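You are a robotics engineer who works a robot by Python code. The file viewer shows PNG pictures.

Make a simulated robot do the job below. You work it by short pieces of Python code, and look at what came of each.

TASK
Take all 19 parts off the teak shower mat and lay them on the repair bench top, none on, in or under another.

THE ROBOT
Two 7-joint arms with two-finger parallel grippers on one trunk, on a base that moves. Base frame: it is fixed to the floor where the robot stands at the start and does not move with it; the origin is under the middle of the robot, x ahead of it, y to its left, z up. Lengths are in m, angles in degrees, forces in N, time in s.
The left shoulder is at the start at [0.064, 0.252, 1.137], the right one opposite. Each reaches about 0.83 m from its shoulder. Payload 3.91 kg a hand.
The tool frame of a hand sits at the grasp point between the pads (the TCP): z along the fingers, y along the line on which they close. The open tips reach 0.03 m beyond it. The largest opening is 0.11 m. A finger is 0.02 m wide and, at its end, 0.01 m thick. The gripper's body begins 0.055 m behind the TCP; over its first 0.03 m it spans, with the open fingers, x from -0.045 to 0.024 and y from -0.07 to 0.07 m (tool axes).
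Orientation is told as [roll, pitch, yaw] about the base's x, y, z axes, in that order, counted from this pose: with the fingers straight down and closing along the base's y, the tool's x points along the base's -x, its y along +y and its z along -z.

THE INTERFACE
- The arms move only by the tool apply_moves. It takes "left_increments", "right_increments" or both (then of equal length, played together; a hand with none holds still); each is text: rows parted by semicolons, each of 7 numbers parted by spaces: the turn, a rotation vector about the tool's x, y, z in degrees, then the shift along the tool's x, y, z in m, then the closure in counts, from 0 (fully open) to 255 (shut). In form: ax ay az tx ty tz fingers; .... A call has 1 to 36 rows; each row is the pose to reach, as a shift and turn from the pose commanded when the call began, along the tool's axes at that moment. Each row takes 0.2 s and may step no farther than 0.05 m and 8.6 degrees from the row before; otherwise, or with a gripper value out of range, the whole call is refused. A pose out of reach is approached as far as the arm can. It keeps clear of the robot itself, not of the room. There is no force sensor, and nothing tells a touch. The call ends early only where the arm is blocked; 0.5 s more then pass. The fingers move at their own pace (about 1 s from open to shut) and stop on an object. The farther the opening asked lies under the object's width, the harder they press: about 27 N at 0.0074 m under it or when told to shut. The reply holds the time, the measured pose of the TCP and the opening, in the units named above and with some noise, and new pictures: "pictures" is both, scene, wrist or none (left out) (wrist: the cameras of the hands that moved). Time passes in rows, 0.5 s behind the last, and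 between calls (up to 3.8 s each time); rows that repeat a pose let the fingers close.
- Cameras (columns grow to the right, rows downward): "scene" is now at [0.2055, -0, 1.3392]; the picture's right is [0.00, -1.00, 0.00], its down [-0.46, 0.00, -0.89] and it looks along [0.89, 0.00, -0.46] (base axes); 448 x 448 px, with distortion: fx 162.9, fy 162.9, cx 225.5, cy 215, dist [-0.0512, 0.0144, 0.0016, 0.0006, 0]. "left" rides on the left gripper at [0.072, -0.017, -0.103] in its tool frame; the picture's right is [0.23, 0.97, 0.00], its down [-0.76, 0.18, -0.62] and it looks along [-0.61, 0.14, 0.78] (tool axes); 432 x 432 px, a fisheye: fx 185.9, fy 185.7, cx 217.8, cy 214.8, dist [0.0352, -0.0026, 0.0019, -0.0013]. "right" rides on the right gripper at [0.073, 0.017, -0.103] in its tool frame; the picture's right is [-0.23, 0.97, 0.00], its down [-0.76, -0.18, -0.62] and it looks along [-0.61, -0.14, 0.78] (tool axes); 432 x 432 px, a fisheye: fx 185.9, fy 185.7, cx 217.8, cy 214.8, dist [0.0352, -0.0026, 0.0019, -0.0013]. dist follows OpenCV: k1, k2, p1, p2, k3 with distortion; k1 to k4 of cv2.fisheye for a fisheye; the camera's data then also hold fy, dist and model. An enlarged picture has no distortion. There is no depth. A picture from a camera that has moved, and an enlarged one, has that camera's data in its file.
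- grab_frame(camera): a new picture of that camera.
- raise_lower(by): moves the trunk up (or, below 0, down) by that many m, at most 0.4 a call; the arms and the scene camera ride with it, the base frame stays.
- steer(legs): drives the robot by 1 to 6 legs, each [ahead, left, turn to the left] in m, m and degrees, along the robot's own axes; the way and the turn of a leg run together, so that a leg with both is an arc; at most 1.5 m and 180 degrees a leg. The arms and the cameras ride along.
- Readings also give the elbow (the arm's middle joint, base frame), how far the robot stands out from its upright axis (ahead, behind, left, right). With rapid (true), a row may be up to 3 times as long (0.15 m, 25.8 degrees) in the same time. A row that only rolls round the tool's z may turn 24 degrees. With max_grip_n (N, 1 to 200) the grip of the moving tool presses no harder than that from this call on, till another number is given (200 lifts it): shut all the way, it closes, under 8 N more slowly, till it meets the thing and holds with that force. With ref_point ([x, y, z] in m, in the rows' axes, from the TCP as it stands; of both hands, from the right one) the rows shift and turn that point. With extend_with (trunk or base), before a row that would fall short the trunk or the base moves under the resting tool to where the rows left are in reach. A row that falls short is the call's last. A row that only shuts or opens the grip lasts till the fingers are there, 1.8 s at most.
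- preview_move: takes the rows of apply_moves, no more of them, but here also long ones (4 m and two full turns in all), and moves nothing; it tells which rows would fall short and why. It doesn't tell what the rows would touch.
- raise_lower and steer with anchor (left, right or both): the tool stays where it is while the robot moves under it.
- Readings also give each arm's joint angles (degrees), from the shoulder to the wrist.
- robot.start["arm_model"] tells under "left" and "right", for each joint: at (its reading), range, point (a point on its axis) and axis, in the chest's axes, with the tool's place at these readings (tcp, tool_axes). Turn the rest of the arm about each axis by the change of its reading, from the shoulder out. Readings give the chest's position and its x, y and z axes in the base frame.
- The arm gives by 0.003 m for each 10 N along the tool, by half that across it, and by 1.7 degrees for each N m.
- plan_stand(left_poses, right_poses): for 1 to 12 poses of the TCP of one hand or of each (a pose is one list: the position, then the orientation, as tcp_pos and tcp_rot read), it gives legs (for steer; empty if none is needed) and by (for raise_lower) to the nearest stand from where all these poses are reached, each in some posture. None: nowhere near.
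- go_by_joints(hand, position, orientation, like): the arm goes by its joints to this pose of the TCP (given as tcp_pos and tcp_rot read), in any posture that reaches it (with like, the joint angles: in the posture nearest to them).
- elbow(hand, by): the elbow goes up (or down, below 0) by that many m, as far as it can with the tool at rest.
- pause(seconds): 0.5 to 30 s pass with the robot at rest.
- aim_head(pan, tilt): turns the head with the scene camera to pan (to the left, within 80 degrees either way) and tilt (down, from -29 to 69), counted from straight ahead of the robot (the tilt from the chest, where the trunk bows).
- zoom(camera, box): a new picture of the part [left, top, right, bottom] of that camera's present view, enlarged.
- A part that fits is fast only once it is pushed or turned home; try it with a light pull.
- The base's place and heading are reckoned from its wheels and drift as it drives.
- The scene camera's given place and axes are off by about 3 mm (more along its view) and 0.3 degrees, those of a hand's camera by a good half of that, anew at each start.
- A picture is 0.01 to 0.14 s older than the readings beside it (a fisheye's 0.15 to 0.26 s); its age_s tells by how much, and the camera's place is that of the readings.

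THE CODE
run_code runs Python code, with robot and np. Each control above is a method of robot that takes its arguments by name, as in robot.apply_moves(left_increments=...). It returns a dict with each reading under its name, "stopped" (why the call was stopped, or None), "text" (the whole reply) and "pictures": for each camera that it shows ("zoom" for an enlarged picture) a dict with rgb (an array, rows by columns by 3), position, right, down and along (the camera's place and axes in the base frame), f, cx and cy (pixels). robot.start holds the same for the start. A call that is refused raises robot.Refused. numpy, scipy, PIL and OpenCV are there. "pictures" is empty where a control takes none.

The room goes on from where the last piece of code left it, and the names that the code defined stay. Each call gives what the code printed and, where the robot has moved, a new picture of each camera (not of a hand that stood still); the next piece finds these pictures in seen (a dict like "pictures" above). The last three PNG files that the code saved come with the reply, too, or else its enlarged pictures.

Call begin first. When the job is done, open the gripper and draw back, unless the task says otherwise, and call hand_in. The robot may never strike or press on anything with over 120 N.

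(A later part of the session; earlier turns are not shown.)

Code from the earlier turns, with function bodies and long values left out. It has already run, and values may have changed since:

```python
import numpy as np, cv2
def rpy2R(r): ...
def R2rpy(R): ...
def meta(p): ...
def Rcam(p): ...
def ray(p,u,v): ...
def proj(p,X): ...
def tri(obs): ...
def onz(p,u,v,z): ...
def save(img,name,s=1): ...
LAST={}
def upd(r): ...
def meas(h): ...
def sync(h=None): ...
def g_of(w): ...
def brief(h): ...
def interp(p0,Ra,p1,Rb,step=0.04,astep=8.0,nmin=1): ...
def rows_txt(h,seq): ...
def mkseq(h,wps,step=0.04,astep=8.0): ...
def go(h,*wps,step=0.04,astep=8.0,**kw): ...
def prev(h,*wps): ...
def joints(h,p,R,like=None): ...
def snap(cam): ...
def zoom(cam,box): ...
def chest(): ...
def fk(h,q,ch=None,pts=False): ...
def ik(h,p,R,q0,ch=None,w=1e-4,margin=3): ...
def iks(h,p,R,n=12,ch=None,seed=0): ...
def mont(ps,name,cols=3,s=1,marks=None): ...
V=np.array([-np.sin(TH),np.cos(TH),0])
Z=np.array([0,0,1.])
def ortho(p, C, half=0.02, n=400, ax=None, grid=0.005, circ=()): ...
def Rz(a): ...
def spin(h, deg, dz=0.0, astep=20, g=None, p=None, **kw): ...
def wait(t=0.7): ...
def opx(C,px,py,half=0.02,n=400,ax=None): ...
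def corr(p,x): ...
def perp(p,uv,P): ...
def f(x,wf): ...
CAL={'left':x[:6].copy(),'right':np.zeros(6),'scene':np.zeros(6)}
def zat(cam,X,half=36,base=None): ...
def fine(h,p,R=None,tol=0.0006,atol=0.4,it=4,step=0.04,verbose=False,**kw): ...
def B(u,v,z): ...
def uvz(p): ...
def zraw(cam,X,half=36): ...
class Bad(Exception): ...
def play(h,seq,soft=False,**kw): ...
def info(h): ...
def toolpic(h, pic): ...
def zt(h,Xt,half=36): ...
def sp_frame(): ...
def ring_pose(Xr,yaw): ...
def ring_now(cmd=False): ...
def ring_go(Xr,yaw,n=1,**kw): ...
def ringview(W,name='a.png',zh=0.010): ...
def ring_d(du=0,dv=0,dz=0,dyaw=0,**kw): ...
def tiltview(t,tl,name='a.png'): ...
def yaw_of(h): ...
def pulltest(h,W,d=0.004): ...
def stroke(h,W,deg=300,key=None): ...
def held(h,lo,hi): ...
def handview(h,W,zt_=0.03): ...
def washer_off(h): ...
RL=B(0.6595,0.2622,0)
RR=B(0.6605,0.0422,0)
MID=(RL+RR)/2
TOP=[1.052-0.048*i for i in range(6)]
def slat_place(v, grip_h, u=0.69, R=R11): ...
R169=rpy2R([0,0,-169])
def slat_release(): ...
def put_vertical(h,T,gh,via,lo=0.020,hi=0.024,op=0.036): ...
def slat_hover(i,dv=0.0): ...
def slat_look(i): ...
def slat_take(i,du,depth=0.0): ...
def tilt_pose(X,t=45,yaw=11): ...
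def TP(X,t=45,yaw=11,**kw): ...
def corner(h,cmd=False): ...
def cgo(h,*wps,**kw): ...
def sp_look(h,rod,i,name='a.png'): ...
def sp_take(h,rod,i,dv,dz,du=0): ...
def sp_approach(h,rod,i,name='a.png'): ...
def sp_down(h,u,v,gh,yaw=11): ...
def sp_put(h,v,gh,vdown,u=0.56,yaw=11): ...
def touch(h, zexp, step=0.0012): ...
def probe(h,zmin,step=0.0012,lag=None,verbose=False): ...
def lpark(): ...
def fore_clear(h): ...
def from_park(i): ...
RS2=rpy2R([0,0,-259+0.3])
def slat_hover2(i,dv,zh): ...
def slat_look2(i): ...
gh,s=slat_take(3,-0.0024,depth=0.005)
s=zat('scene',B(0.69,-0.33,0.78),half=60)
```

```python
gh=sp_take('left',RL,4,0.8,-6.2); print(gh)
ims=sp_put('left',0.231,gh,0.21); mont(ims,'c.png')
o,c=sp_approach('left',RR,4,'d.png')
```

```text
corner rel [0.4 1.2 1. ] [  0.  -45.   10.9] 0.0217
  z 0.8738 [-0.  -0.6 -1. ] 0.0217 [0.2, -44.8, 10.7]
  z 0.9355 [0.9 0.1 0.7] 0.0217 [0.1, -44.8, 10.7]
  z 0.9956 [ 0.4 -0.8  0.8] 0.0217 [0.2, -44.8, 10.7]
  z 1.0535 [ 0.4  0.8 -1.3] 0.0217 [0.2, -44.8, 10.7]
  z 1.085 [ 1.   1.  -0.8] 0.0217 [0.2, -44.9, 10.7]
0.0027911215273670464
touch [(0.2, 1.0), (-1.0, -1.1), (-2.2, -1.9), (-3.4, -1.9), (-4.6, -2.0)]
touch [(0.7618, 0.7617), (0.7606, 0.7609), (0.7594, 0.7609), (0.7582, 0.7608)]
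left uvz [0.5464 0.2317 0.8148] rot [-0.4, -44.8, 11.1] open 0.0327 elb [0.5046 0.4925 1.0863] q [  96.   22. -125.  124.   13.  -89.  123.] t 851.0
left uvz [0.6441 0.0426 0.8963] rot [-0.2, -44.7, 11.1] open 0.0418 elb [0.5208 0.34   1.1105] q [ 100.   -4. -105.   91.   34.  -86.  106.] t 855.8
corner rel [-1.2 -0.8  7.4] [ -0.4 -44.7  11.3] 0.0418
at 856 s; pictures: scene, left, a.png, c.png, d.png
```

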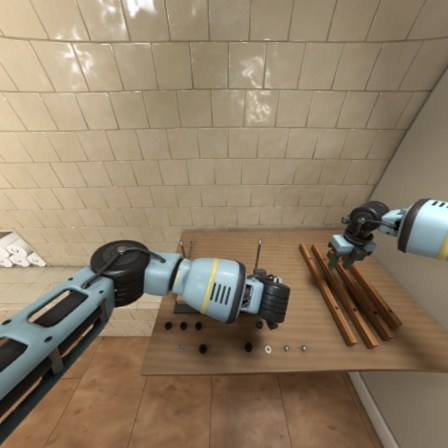

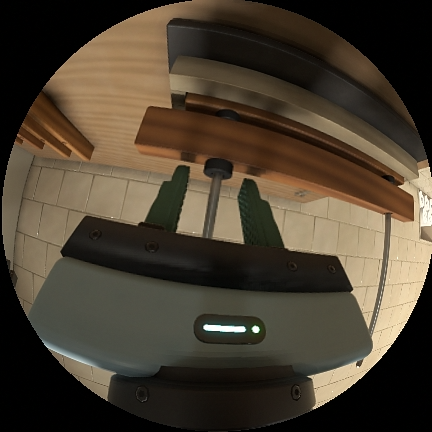

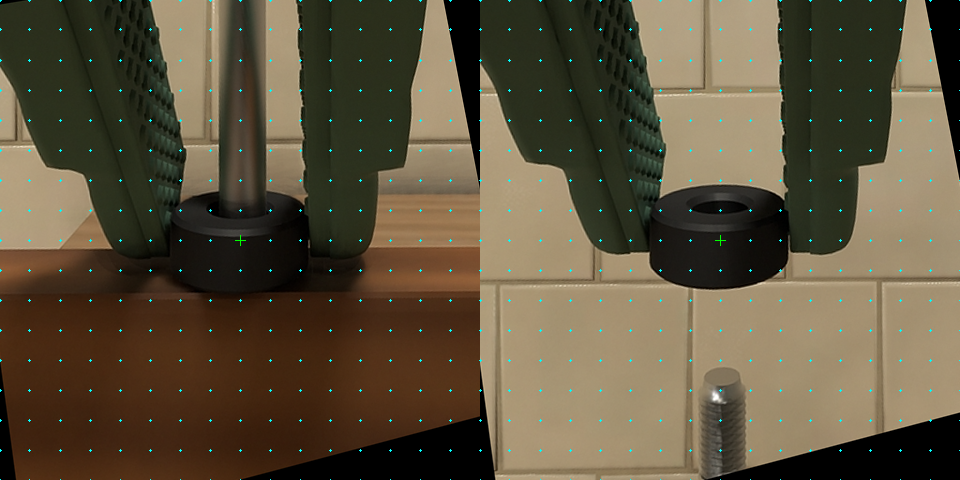

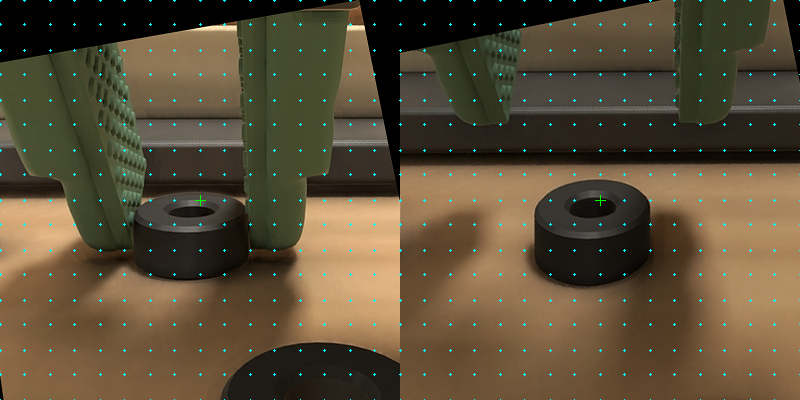

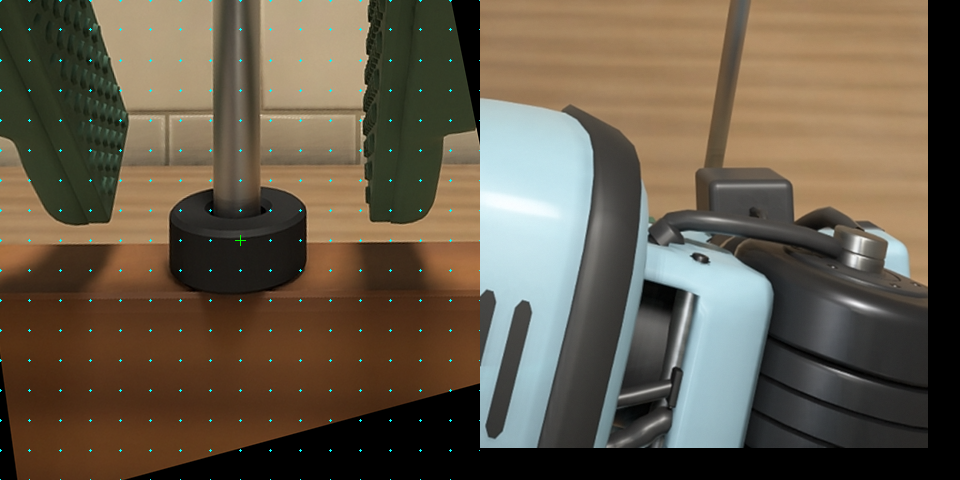

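```python
gh=sp_take('left',RR,4,0.6,-5.7,du=0.5); print(gh)
ims=sp_put('left',0.079,gh,0.07,yaw=5); mont(ims,'c.png')
lpark()
slat_hover2(4,0.036,TOP[4]+0.085)
upd(robot.elbow(hand='right',by=0.04)); wait(0.5); info('right'); print(fore_clear('right'))
slat_look2(4)
```

```text
corner rel [0.2 0.3 1.2] [ -0.2 -44.7  11.2] 0.0218
  z 0.8746 [-1.8  0.3  0.4] 0.0218 [-0.2, -44.7, 11.1]
  z 0.9339 [-0.9  0.7 -0.4] 0.0218 [-0.1, -44.8, 11.1]
  z 0.9934 [ 0.6  0.8 -0.9] 0.0218 [-0.1, -44.8, 11.1]
  z 1.0541 [ 1.7  1.5 -0.1] 0.0218 [-0.2, -44.7, 11.1]
  z 1.0843 [ 1.3 -0.8  0.1] 0.0218 [-0.2, -44.7, 11.1]
0.0022665682264010334
touch [(1.4, 2.8), (0.2, 0.3), (-1.0, -0.7), (-2.2, -1.1), (-3.4, -1.2)]
touch [(0.7625, 0.7626), (0.7613, 0.7616), (0.7601, 0.7612), (0.7589, 0.7611)]
left uvz [0.5428 0.0799 0.8138] rot [0.1, -45.1, 5.3] open 0.0328 elb [0.5206 0.3465 1.0882] q [  97.   -4. -122.  105.   25.  -88.  123.] t 875.9
right uvz [0.66   0.1882 0.9459] rot [0.0, -0.3, 101.1] open 0.0494 elb [ 0.5274 -0.0739  1.2379] q [ 122.   -2. -116.   73.  -71.   69.  158.] t 888.9
[np.float64(0.166), np.float64(0.127)]
right uvz [0.66   0.1873 0.9451] rot [0.3, -0.1, 101.1] open 0.0494 elb [ 0.5197 -0.0456  1.2747] q [ 129.   -7. -129.   72.  -56.   60.  153.] t 890.5
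[np.float64(0.167), np.float64(0.142)]
tool [0.6598 0.1882 0.9451] [  0.1438  -0.0006 101.0527]
at 890 s; pictures: scene, right, left, b.png, c.png, a.png
```

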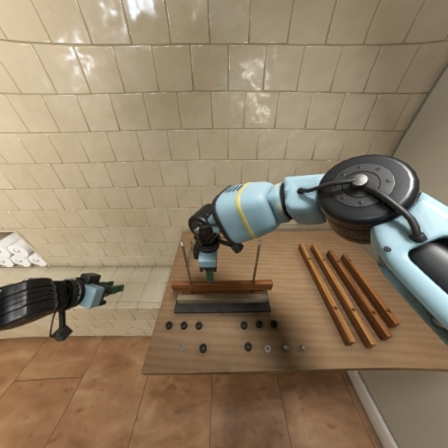

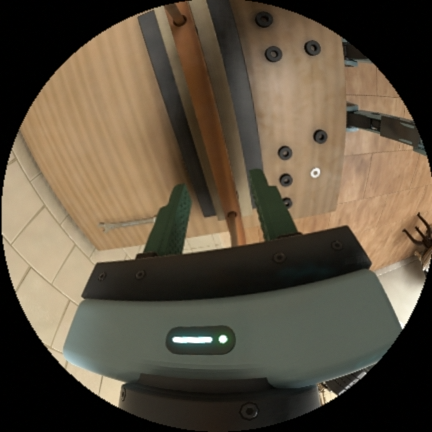

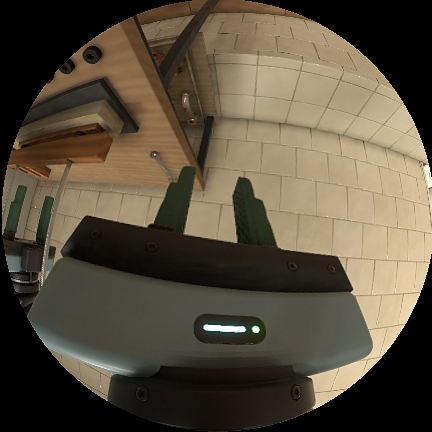

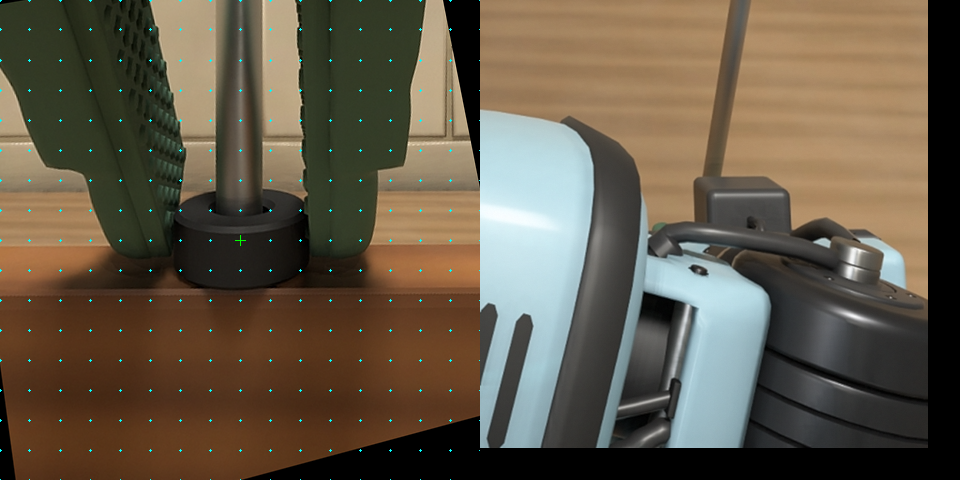

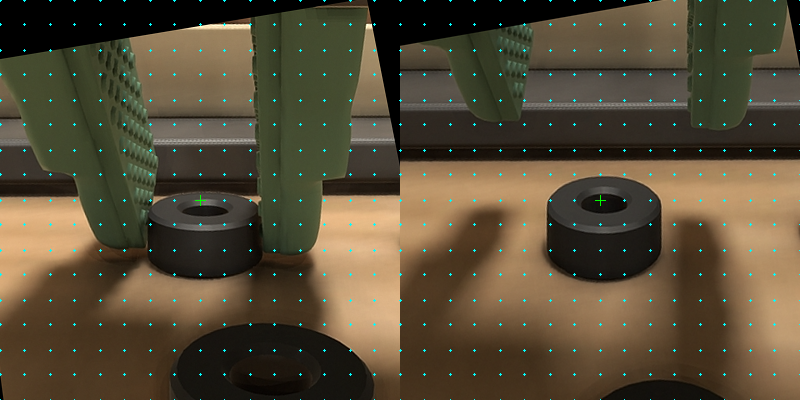

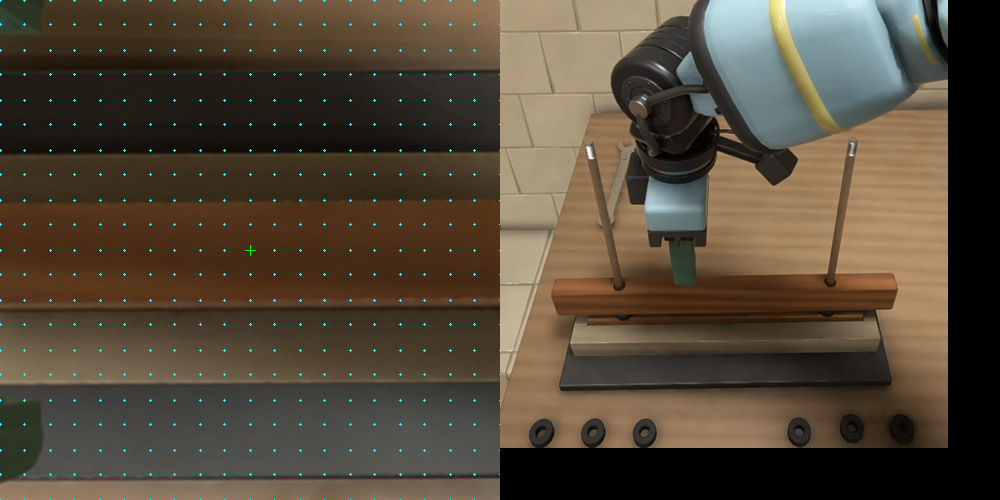

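```python
go('right',dict(d=-0.003*V-0.05*Z),dict(),step=0.012); wait(0.5); info('right'); print(fore_clear('right'))
slat_look2(4)
```

```text
right uvz [0.6583 0.1861 0.895 ] rot [0.3, -0.1, 101.1] open 0.0494 elb [ 0.5171 -0.0399  1.2415] q [ 124.   -8. -132.   70.  -58.   56.  154.] t 892.3
[np.float64(0.143), np.float64(0.111)]
tool [0.6584 0.1873 0.8956] [  0.1575  -0.0142 101.1188]
at 892 s; pictures: scene, right, a.png
```

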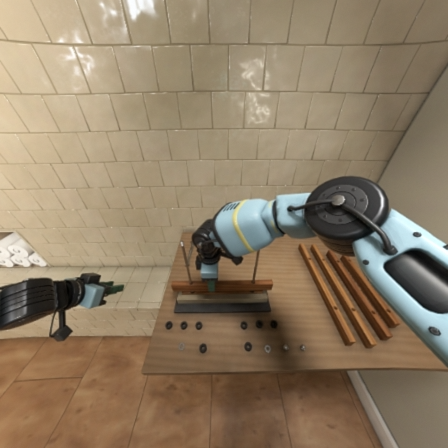

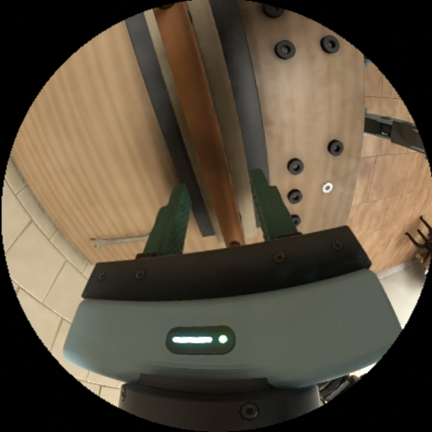

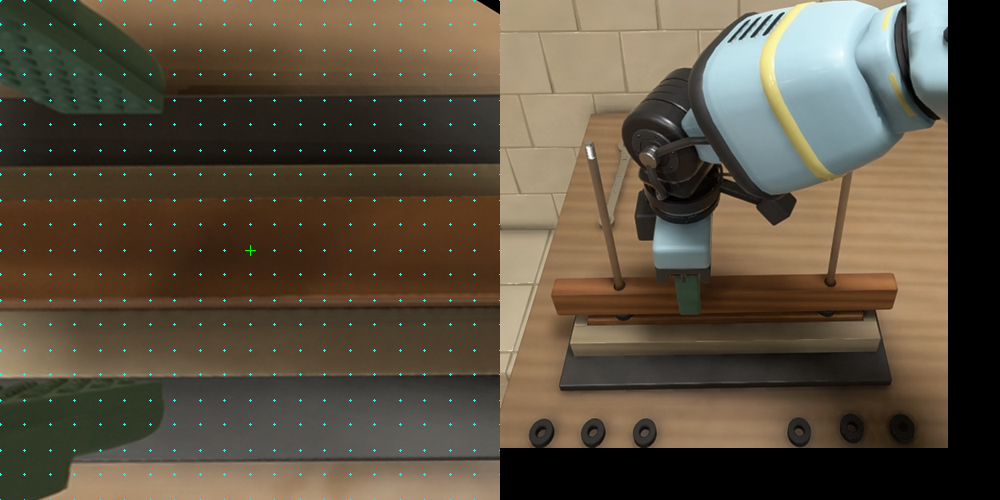

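```python
gh,s=slat_take(4,0.0004,depth=0.008); mont([s],'a.png',s=1.3); print(gh)
```

```text
right uvz [0.6597 0.186  0.8679] rot [0.3, -0.1, 101.1] open 0.0494 elb [ 0.5258 -0.0396  1.2193] q [ 120.   -8. -130.   68.  -63.   56.  155.] t 893.5
  z 0.8811 [-1.3  0.7  1.1] 0.0196 [0.2, -0.2, 101.1] [ 0.5281 -0.045   1.2271]
  z 0.922 [-0.5 -0.3  2. ] 0.0196 [0.3, -0.2, 101.1] [ 0.5216 -0.0522  1.2528]
  z 0.9594 [-0.2 -0.7 -0.6] 0.0196 [0.2, -0.2, 101.1] [ 0.5166 -0.0554  1.2777]
  z 1.0009 [0.2 0.5 0.9] 0.0196 [0.2, -0.2, 101.1] [ 0.5104 -0.0604  1.2986]
  z 1.0413 [ 0.5 -0.3  1.3] 0.0196 [0.3, -0.2, 101.1] [ 0.5019 -0.0694  1.3166]
  z 1.0809 [-1.5 -2.4  0.9] 0.0196 [0.2, -0.3, 101.1] [ 0.4956 -0.0725  1.3317]
  z 1.1204 [-0.4 -0.   0.4] 0.0196 [0.2, -0.2, 101.1] [ 0.4878 -0.0685  1.346 ]
  z 1.133 [-0.  -0.2  0. ] 0.0196 [0.3, -0.2, 101.1] [ 0.4873 -0.0686  1.3522]
0.04599999999999993
at 905 s; pictures: scene, right, a.png
```

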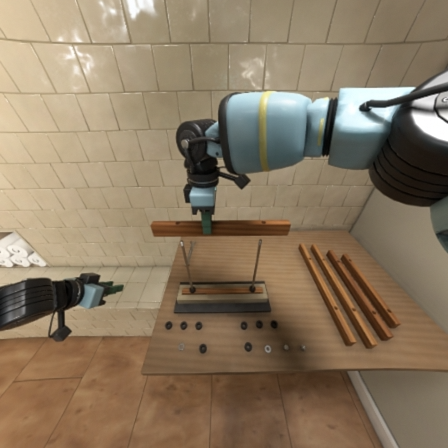

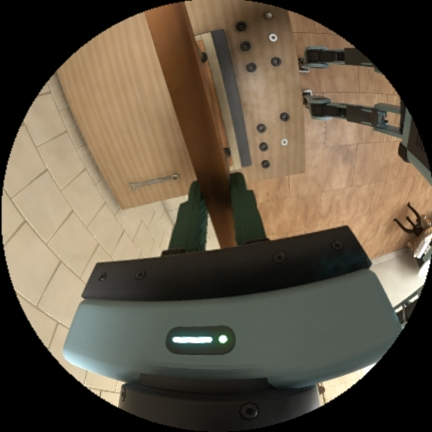

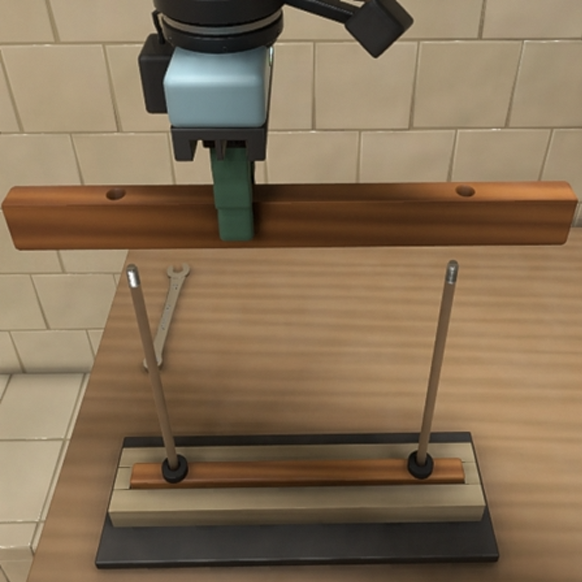

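```python
log=slat_place(-0.182,gh,u=0.675,R=R169); slat_release(); 
go('right',dict(p=B(0.66,-0.25,1.02))); wait(0.5)
s=zat('scene',B(0.69,-0.30,0.78),half=60); mont([s],'b.png')
o,c=from_park(5)
```

```text
touch [(1.2, 2.4), (0.0, 0.4), (-1.2, -0.8), (-2.4, -1.2), (-3.6, -1.2)]
right uvz [ 0.6745 -0.1833  0.8048] rot [0.1, -0.1, -168.8] open 0.0196 elb [ 0.4605 -0.3199  1.166 ] q [ 109.   43. -123.   83.  -87.   56.   39.] t 918.9
left uvz [0.6439 0.2613 0.8503] rot [0.3, -44.8, 10.6] open 0.0418 elb [0.4951 0.5368 1.1279] q [ 102.   30. -118.  115.   20.  -74.  110.] t 931.4
corner rel [-1.3  0.3  9.7] [  0.3 -44.8  10.7] 0.0418
at 931 s; pictures: scene, right, left, b.png, a.png
```

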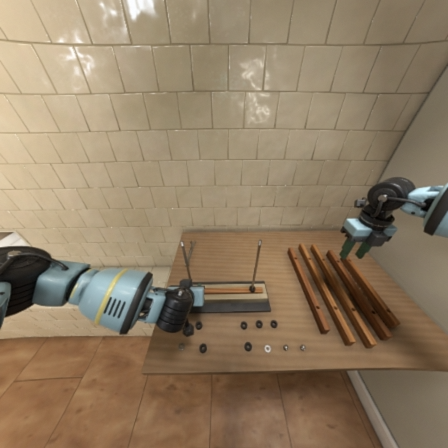

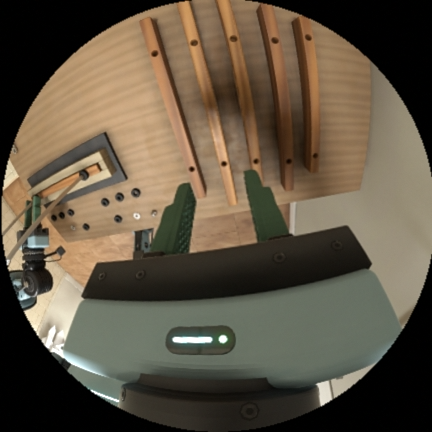

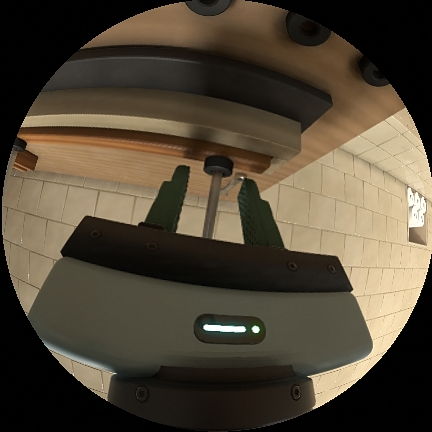

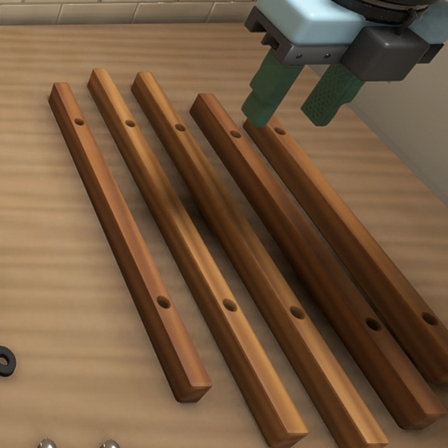

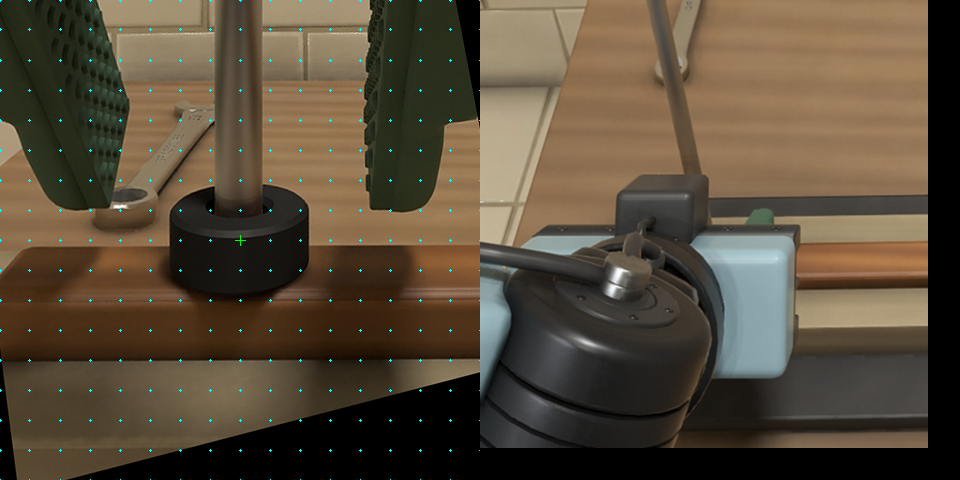

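```python
gh=sp_take('left',RL,5,0.2,-8.0,du=0.8); print(gh)
ims=sp_put('left',0.181,gh,0.19); mont(ims,'c.png')
o,c=sp_approach('left',RR,5,'d.png')
```

```text
corner rel [ 1.4 -0.5  0.5] [  0.1 -45.3  10.9] 0.022
  z 0.8253 [ 2.   1.  -1.9] 0.022 [0.3, -45.3, 10.5]
  z 0.8868 [ 0.4  0.3 -0.4] 0.022 [0.4, -45.3, 10.6]
  z 0.9451 [ 1.8 -0.5 -2.1] 0.022 [0.4, -45.3, 10.5]
  z 1.0053 [ 0.2 -0.4 -1.9] 0.022 [0.3, -45.3, 10.6]
  z 1.0659 [ 2.4 -0.2 -1.3] 0.022 [0.4, -45.4, 10.7]
  z 1.0871 [ 0.   0.  -1.3] 0.022 [0.4, -45.4, 10.7]
0.0031909676704038326
touch [(3.8, 0.6), (2.6, 0.5), (1.4, 0.9)]
touch [(0.767, 0.7638), (0.7658, 0.7637), (0.7646, 0.7641)]
left uvz [0.5447 0.1828 0.815 ] rot [-0.5, -45.1, 11.7] open 0.0325 elb [0.5197 0.4275 1.0971] q [  98.   11. -126.  118.   20.  -90.  129.] t 951.5
left uvz [0.6437 0.0449 0.848 ] rot [-0.2, -45.1, 11.1] open 0.0416 elb [0.5183 0.3255 1.1147] q [  99.   -7. -115.   86.   33.  -78.  112.] t 956.1
corner rel [-2.6  2.5  6. ] [ -0.3 -45.1  11.3] 0.0416
at 956 s; pictures: scene, left, a.png, c.png, d.png
```

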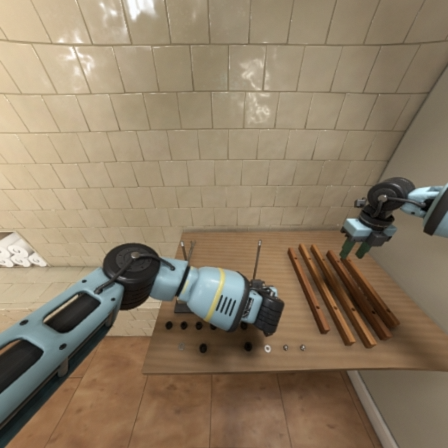

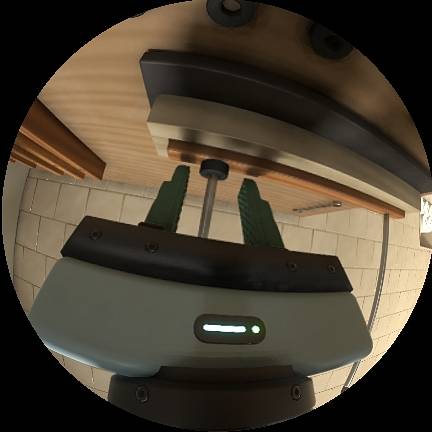

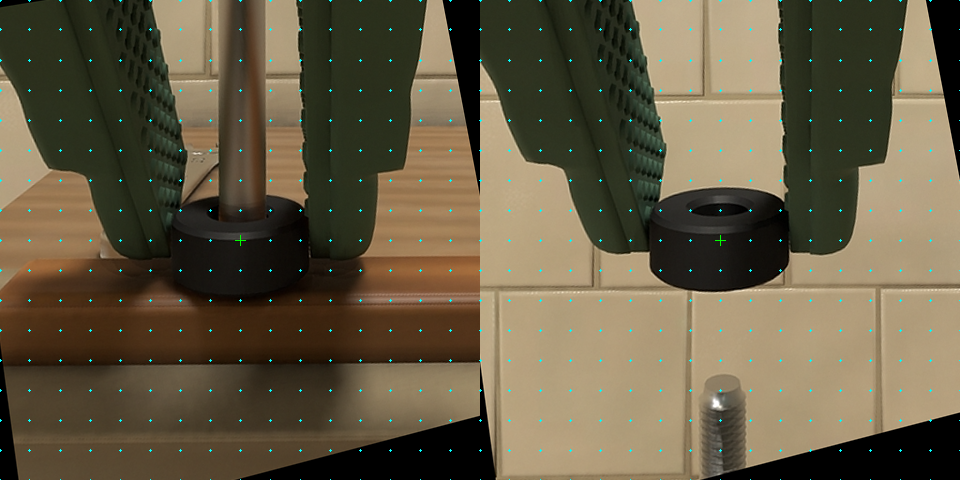

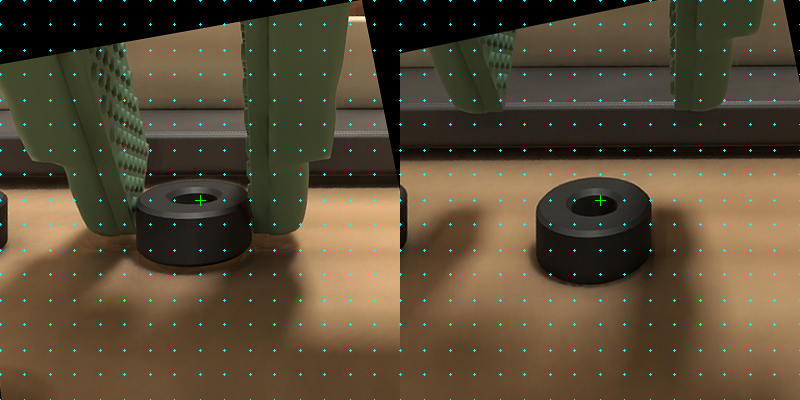

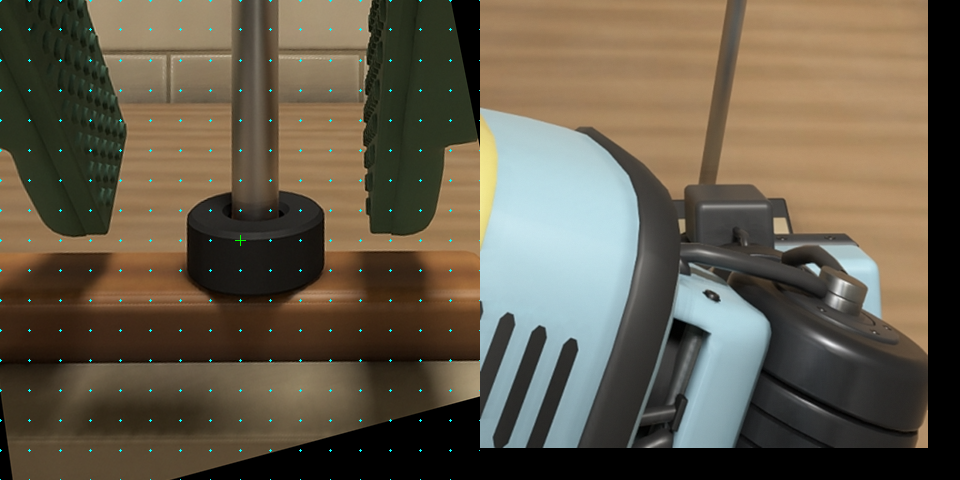

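```python
gh=sp_take('left',RR,5,-2.4,-4.7,du=2.0); print(gh)
ims=sp_put('left',0.130,gh,0.12); mont(ims,'c.png')
lpark()
```

```text
corner rel [-0.6  0.4  0.1] [ -0.4 -45.   11.3] 0.0217
  z 0.826 [-0.4 -0.2 -0. ] 0.0217 [-0.2, -45.1, 11.1]
  z 0.8873 [-1.  -0.5  1.3] 0.0217 [-0.2, -45.1, 11.1]
  z 0.9473 [-0.5 -0.1  1.3] 0.0217 [-0.2, -45.1, 11.1]
  z 1.0057 [ 0.3 -1.1 -0.3] 0.0217 [-0.2, -45.1, 11.1]
  z 1.0665 [ 0.  -1.9  0.5] 0.0217 [-0.2, -45.1, 11.1]
  z 1.0834 [ 0.3 -1.3  0.7] 0.0217 [-0.2, -45.1, 11.1]
0.002040583514729244
touch [(3.8, 3.8), (2.6, 1.9), (1.4, 0.3), (0.2, 0.7), (-1.0, 0.2)]
touch [(0.7646, 0.7639), (0.7634, 0.7623), (0.7622, 0.7627), (0.761, 0.7622)]
left uvz [0.5479 0.1291 0.8137] rot [-0.3, -45.3, 11.1] open 0.0328 elb [0.518  0.3857 1.0884] q [  96.    3. -123.  110.   23.  -91.  126.] t 976.6
at 980 s; pictures: scene, left, b.png, a.png, c.png
```

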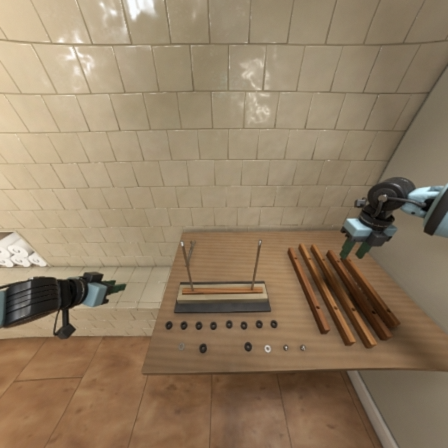

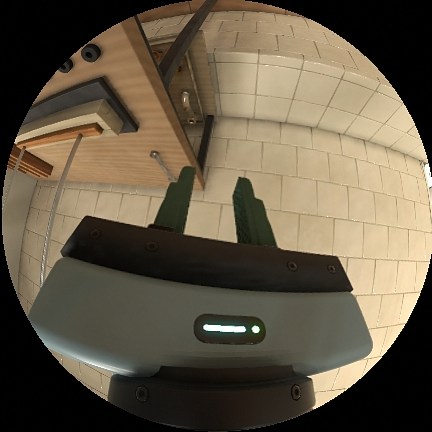

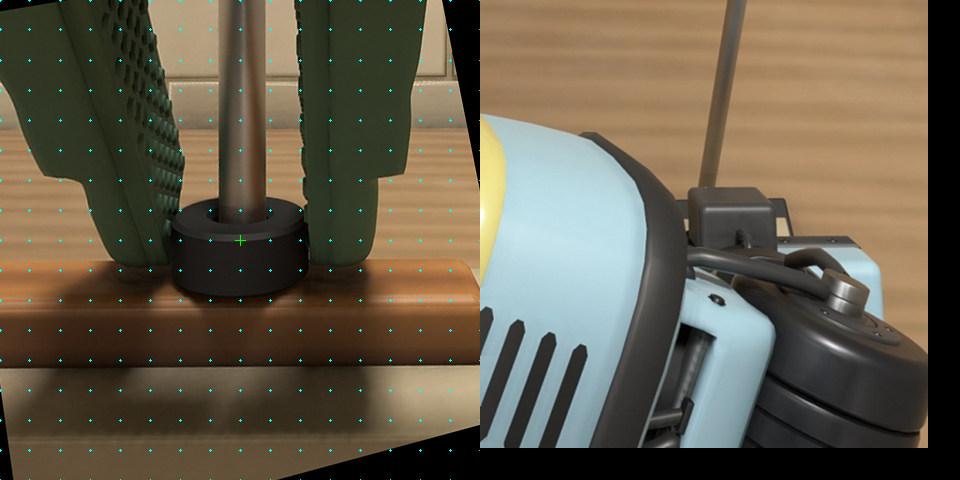

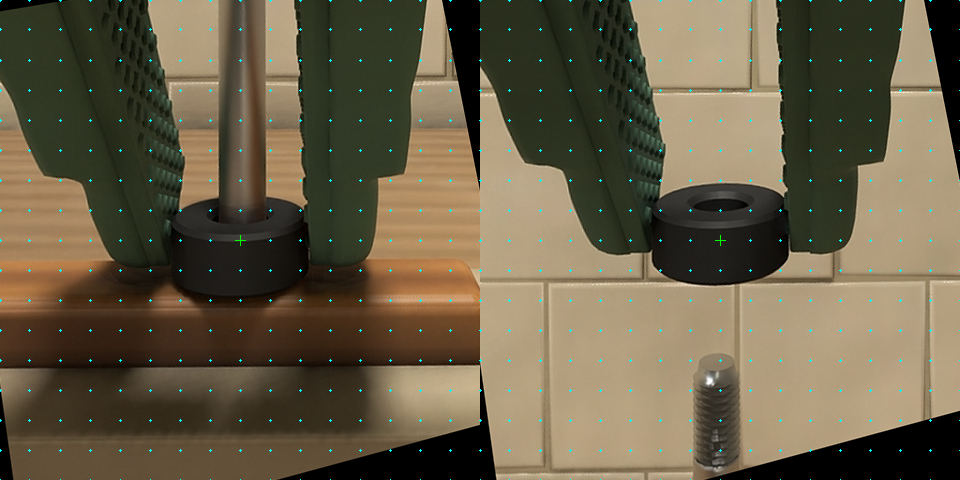

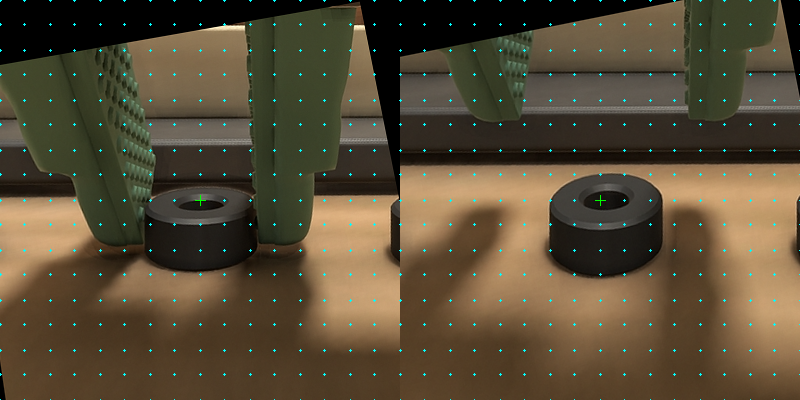

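```python
sync()
go('left',dict(g=0),dict(p=B(0.60,0.53,1.0),R=rpy2R([0,-15,0])))
go('right',dict(p=B(0.62,-0.28,1.10),g=0)); wait(2.0); info('left'); info('right')
z1=zoom('scene',[140,225,320,405]); z2=zoom('scene',[270,215,440,385])
b=corr(snap('right'),CAL['right'])
mont([z1],'a.png',s=2); mont([z2],'b.png',s=1.6)
mont([ortho(b,B(0.72,-0.27,0.798),half=0.33,n=700,grid=0)],'c.png')
```

```text
left uvz [0.6002 0.5316 1.0006] rot [0.0, -15.1, -0.1] open 0.11 elb [0.2957 0.7138 1.2116] q [ 131.   78. -114.  118.   84.  -71.   30.] t 985.4
right uvz [ 0.6196 -0.2792  1.0987] rot [0.1, 0.0, -168.8] open 0.1098 elb [ 0.3357 -0.405   1.2638] q [ 144.   66. -115.   98.  -77.   93.   29.] t 985.4
at 985 s; pictures: scene, right, left, a.png, b.png, c.png
```

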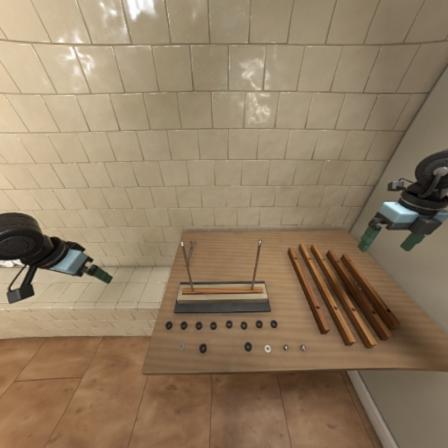

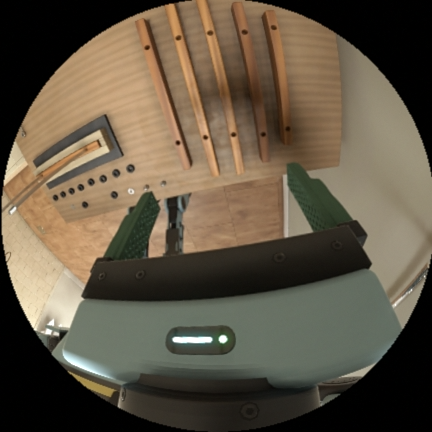

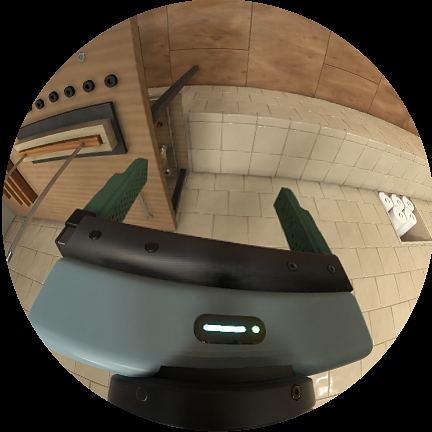

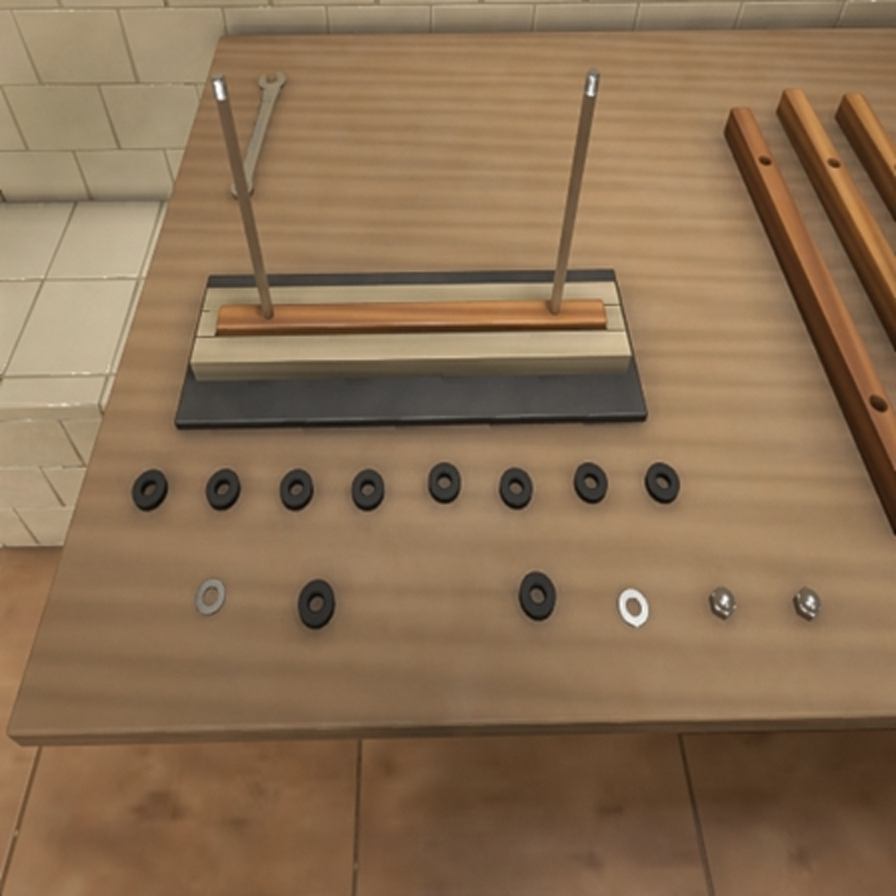

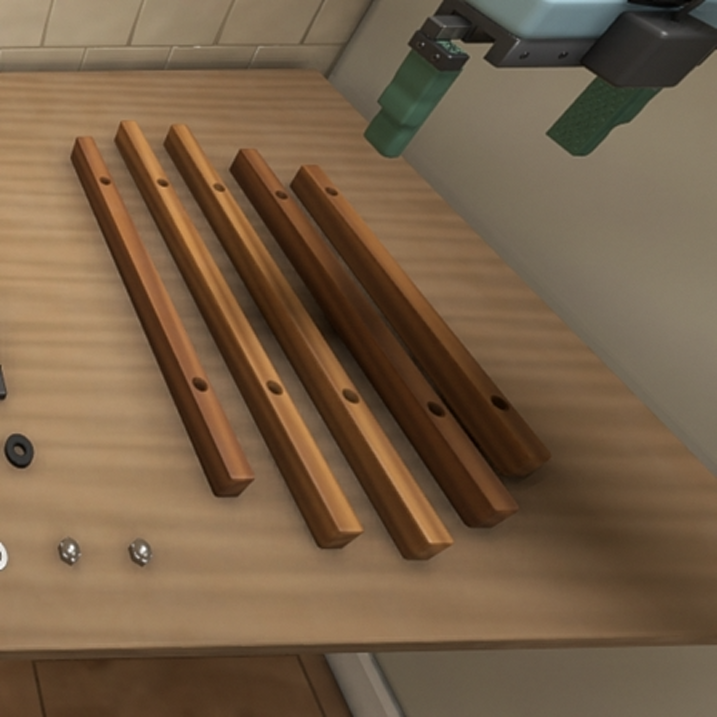

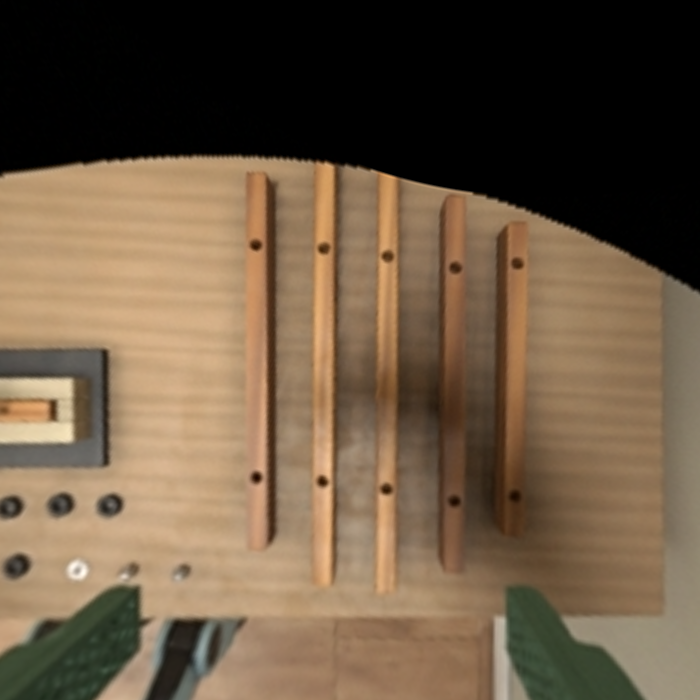

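Request:
hand_in()

```text
Handed in.
```

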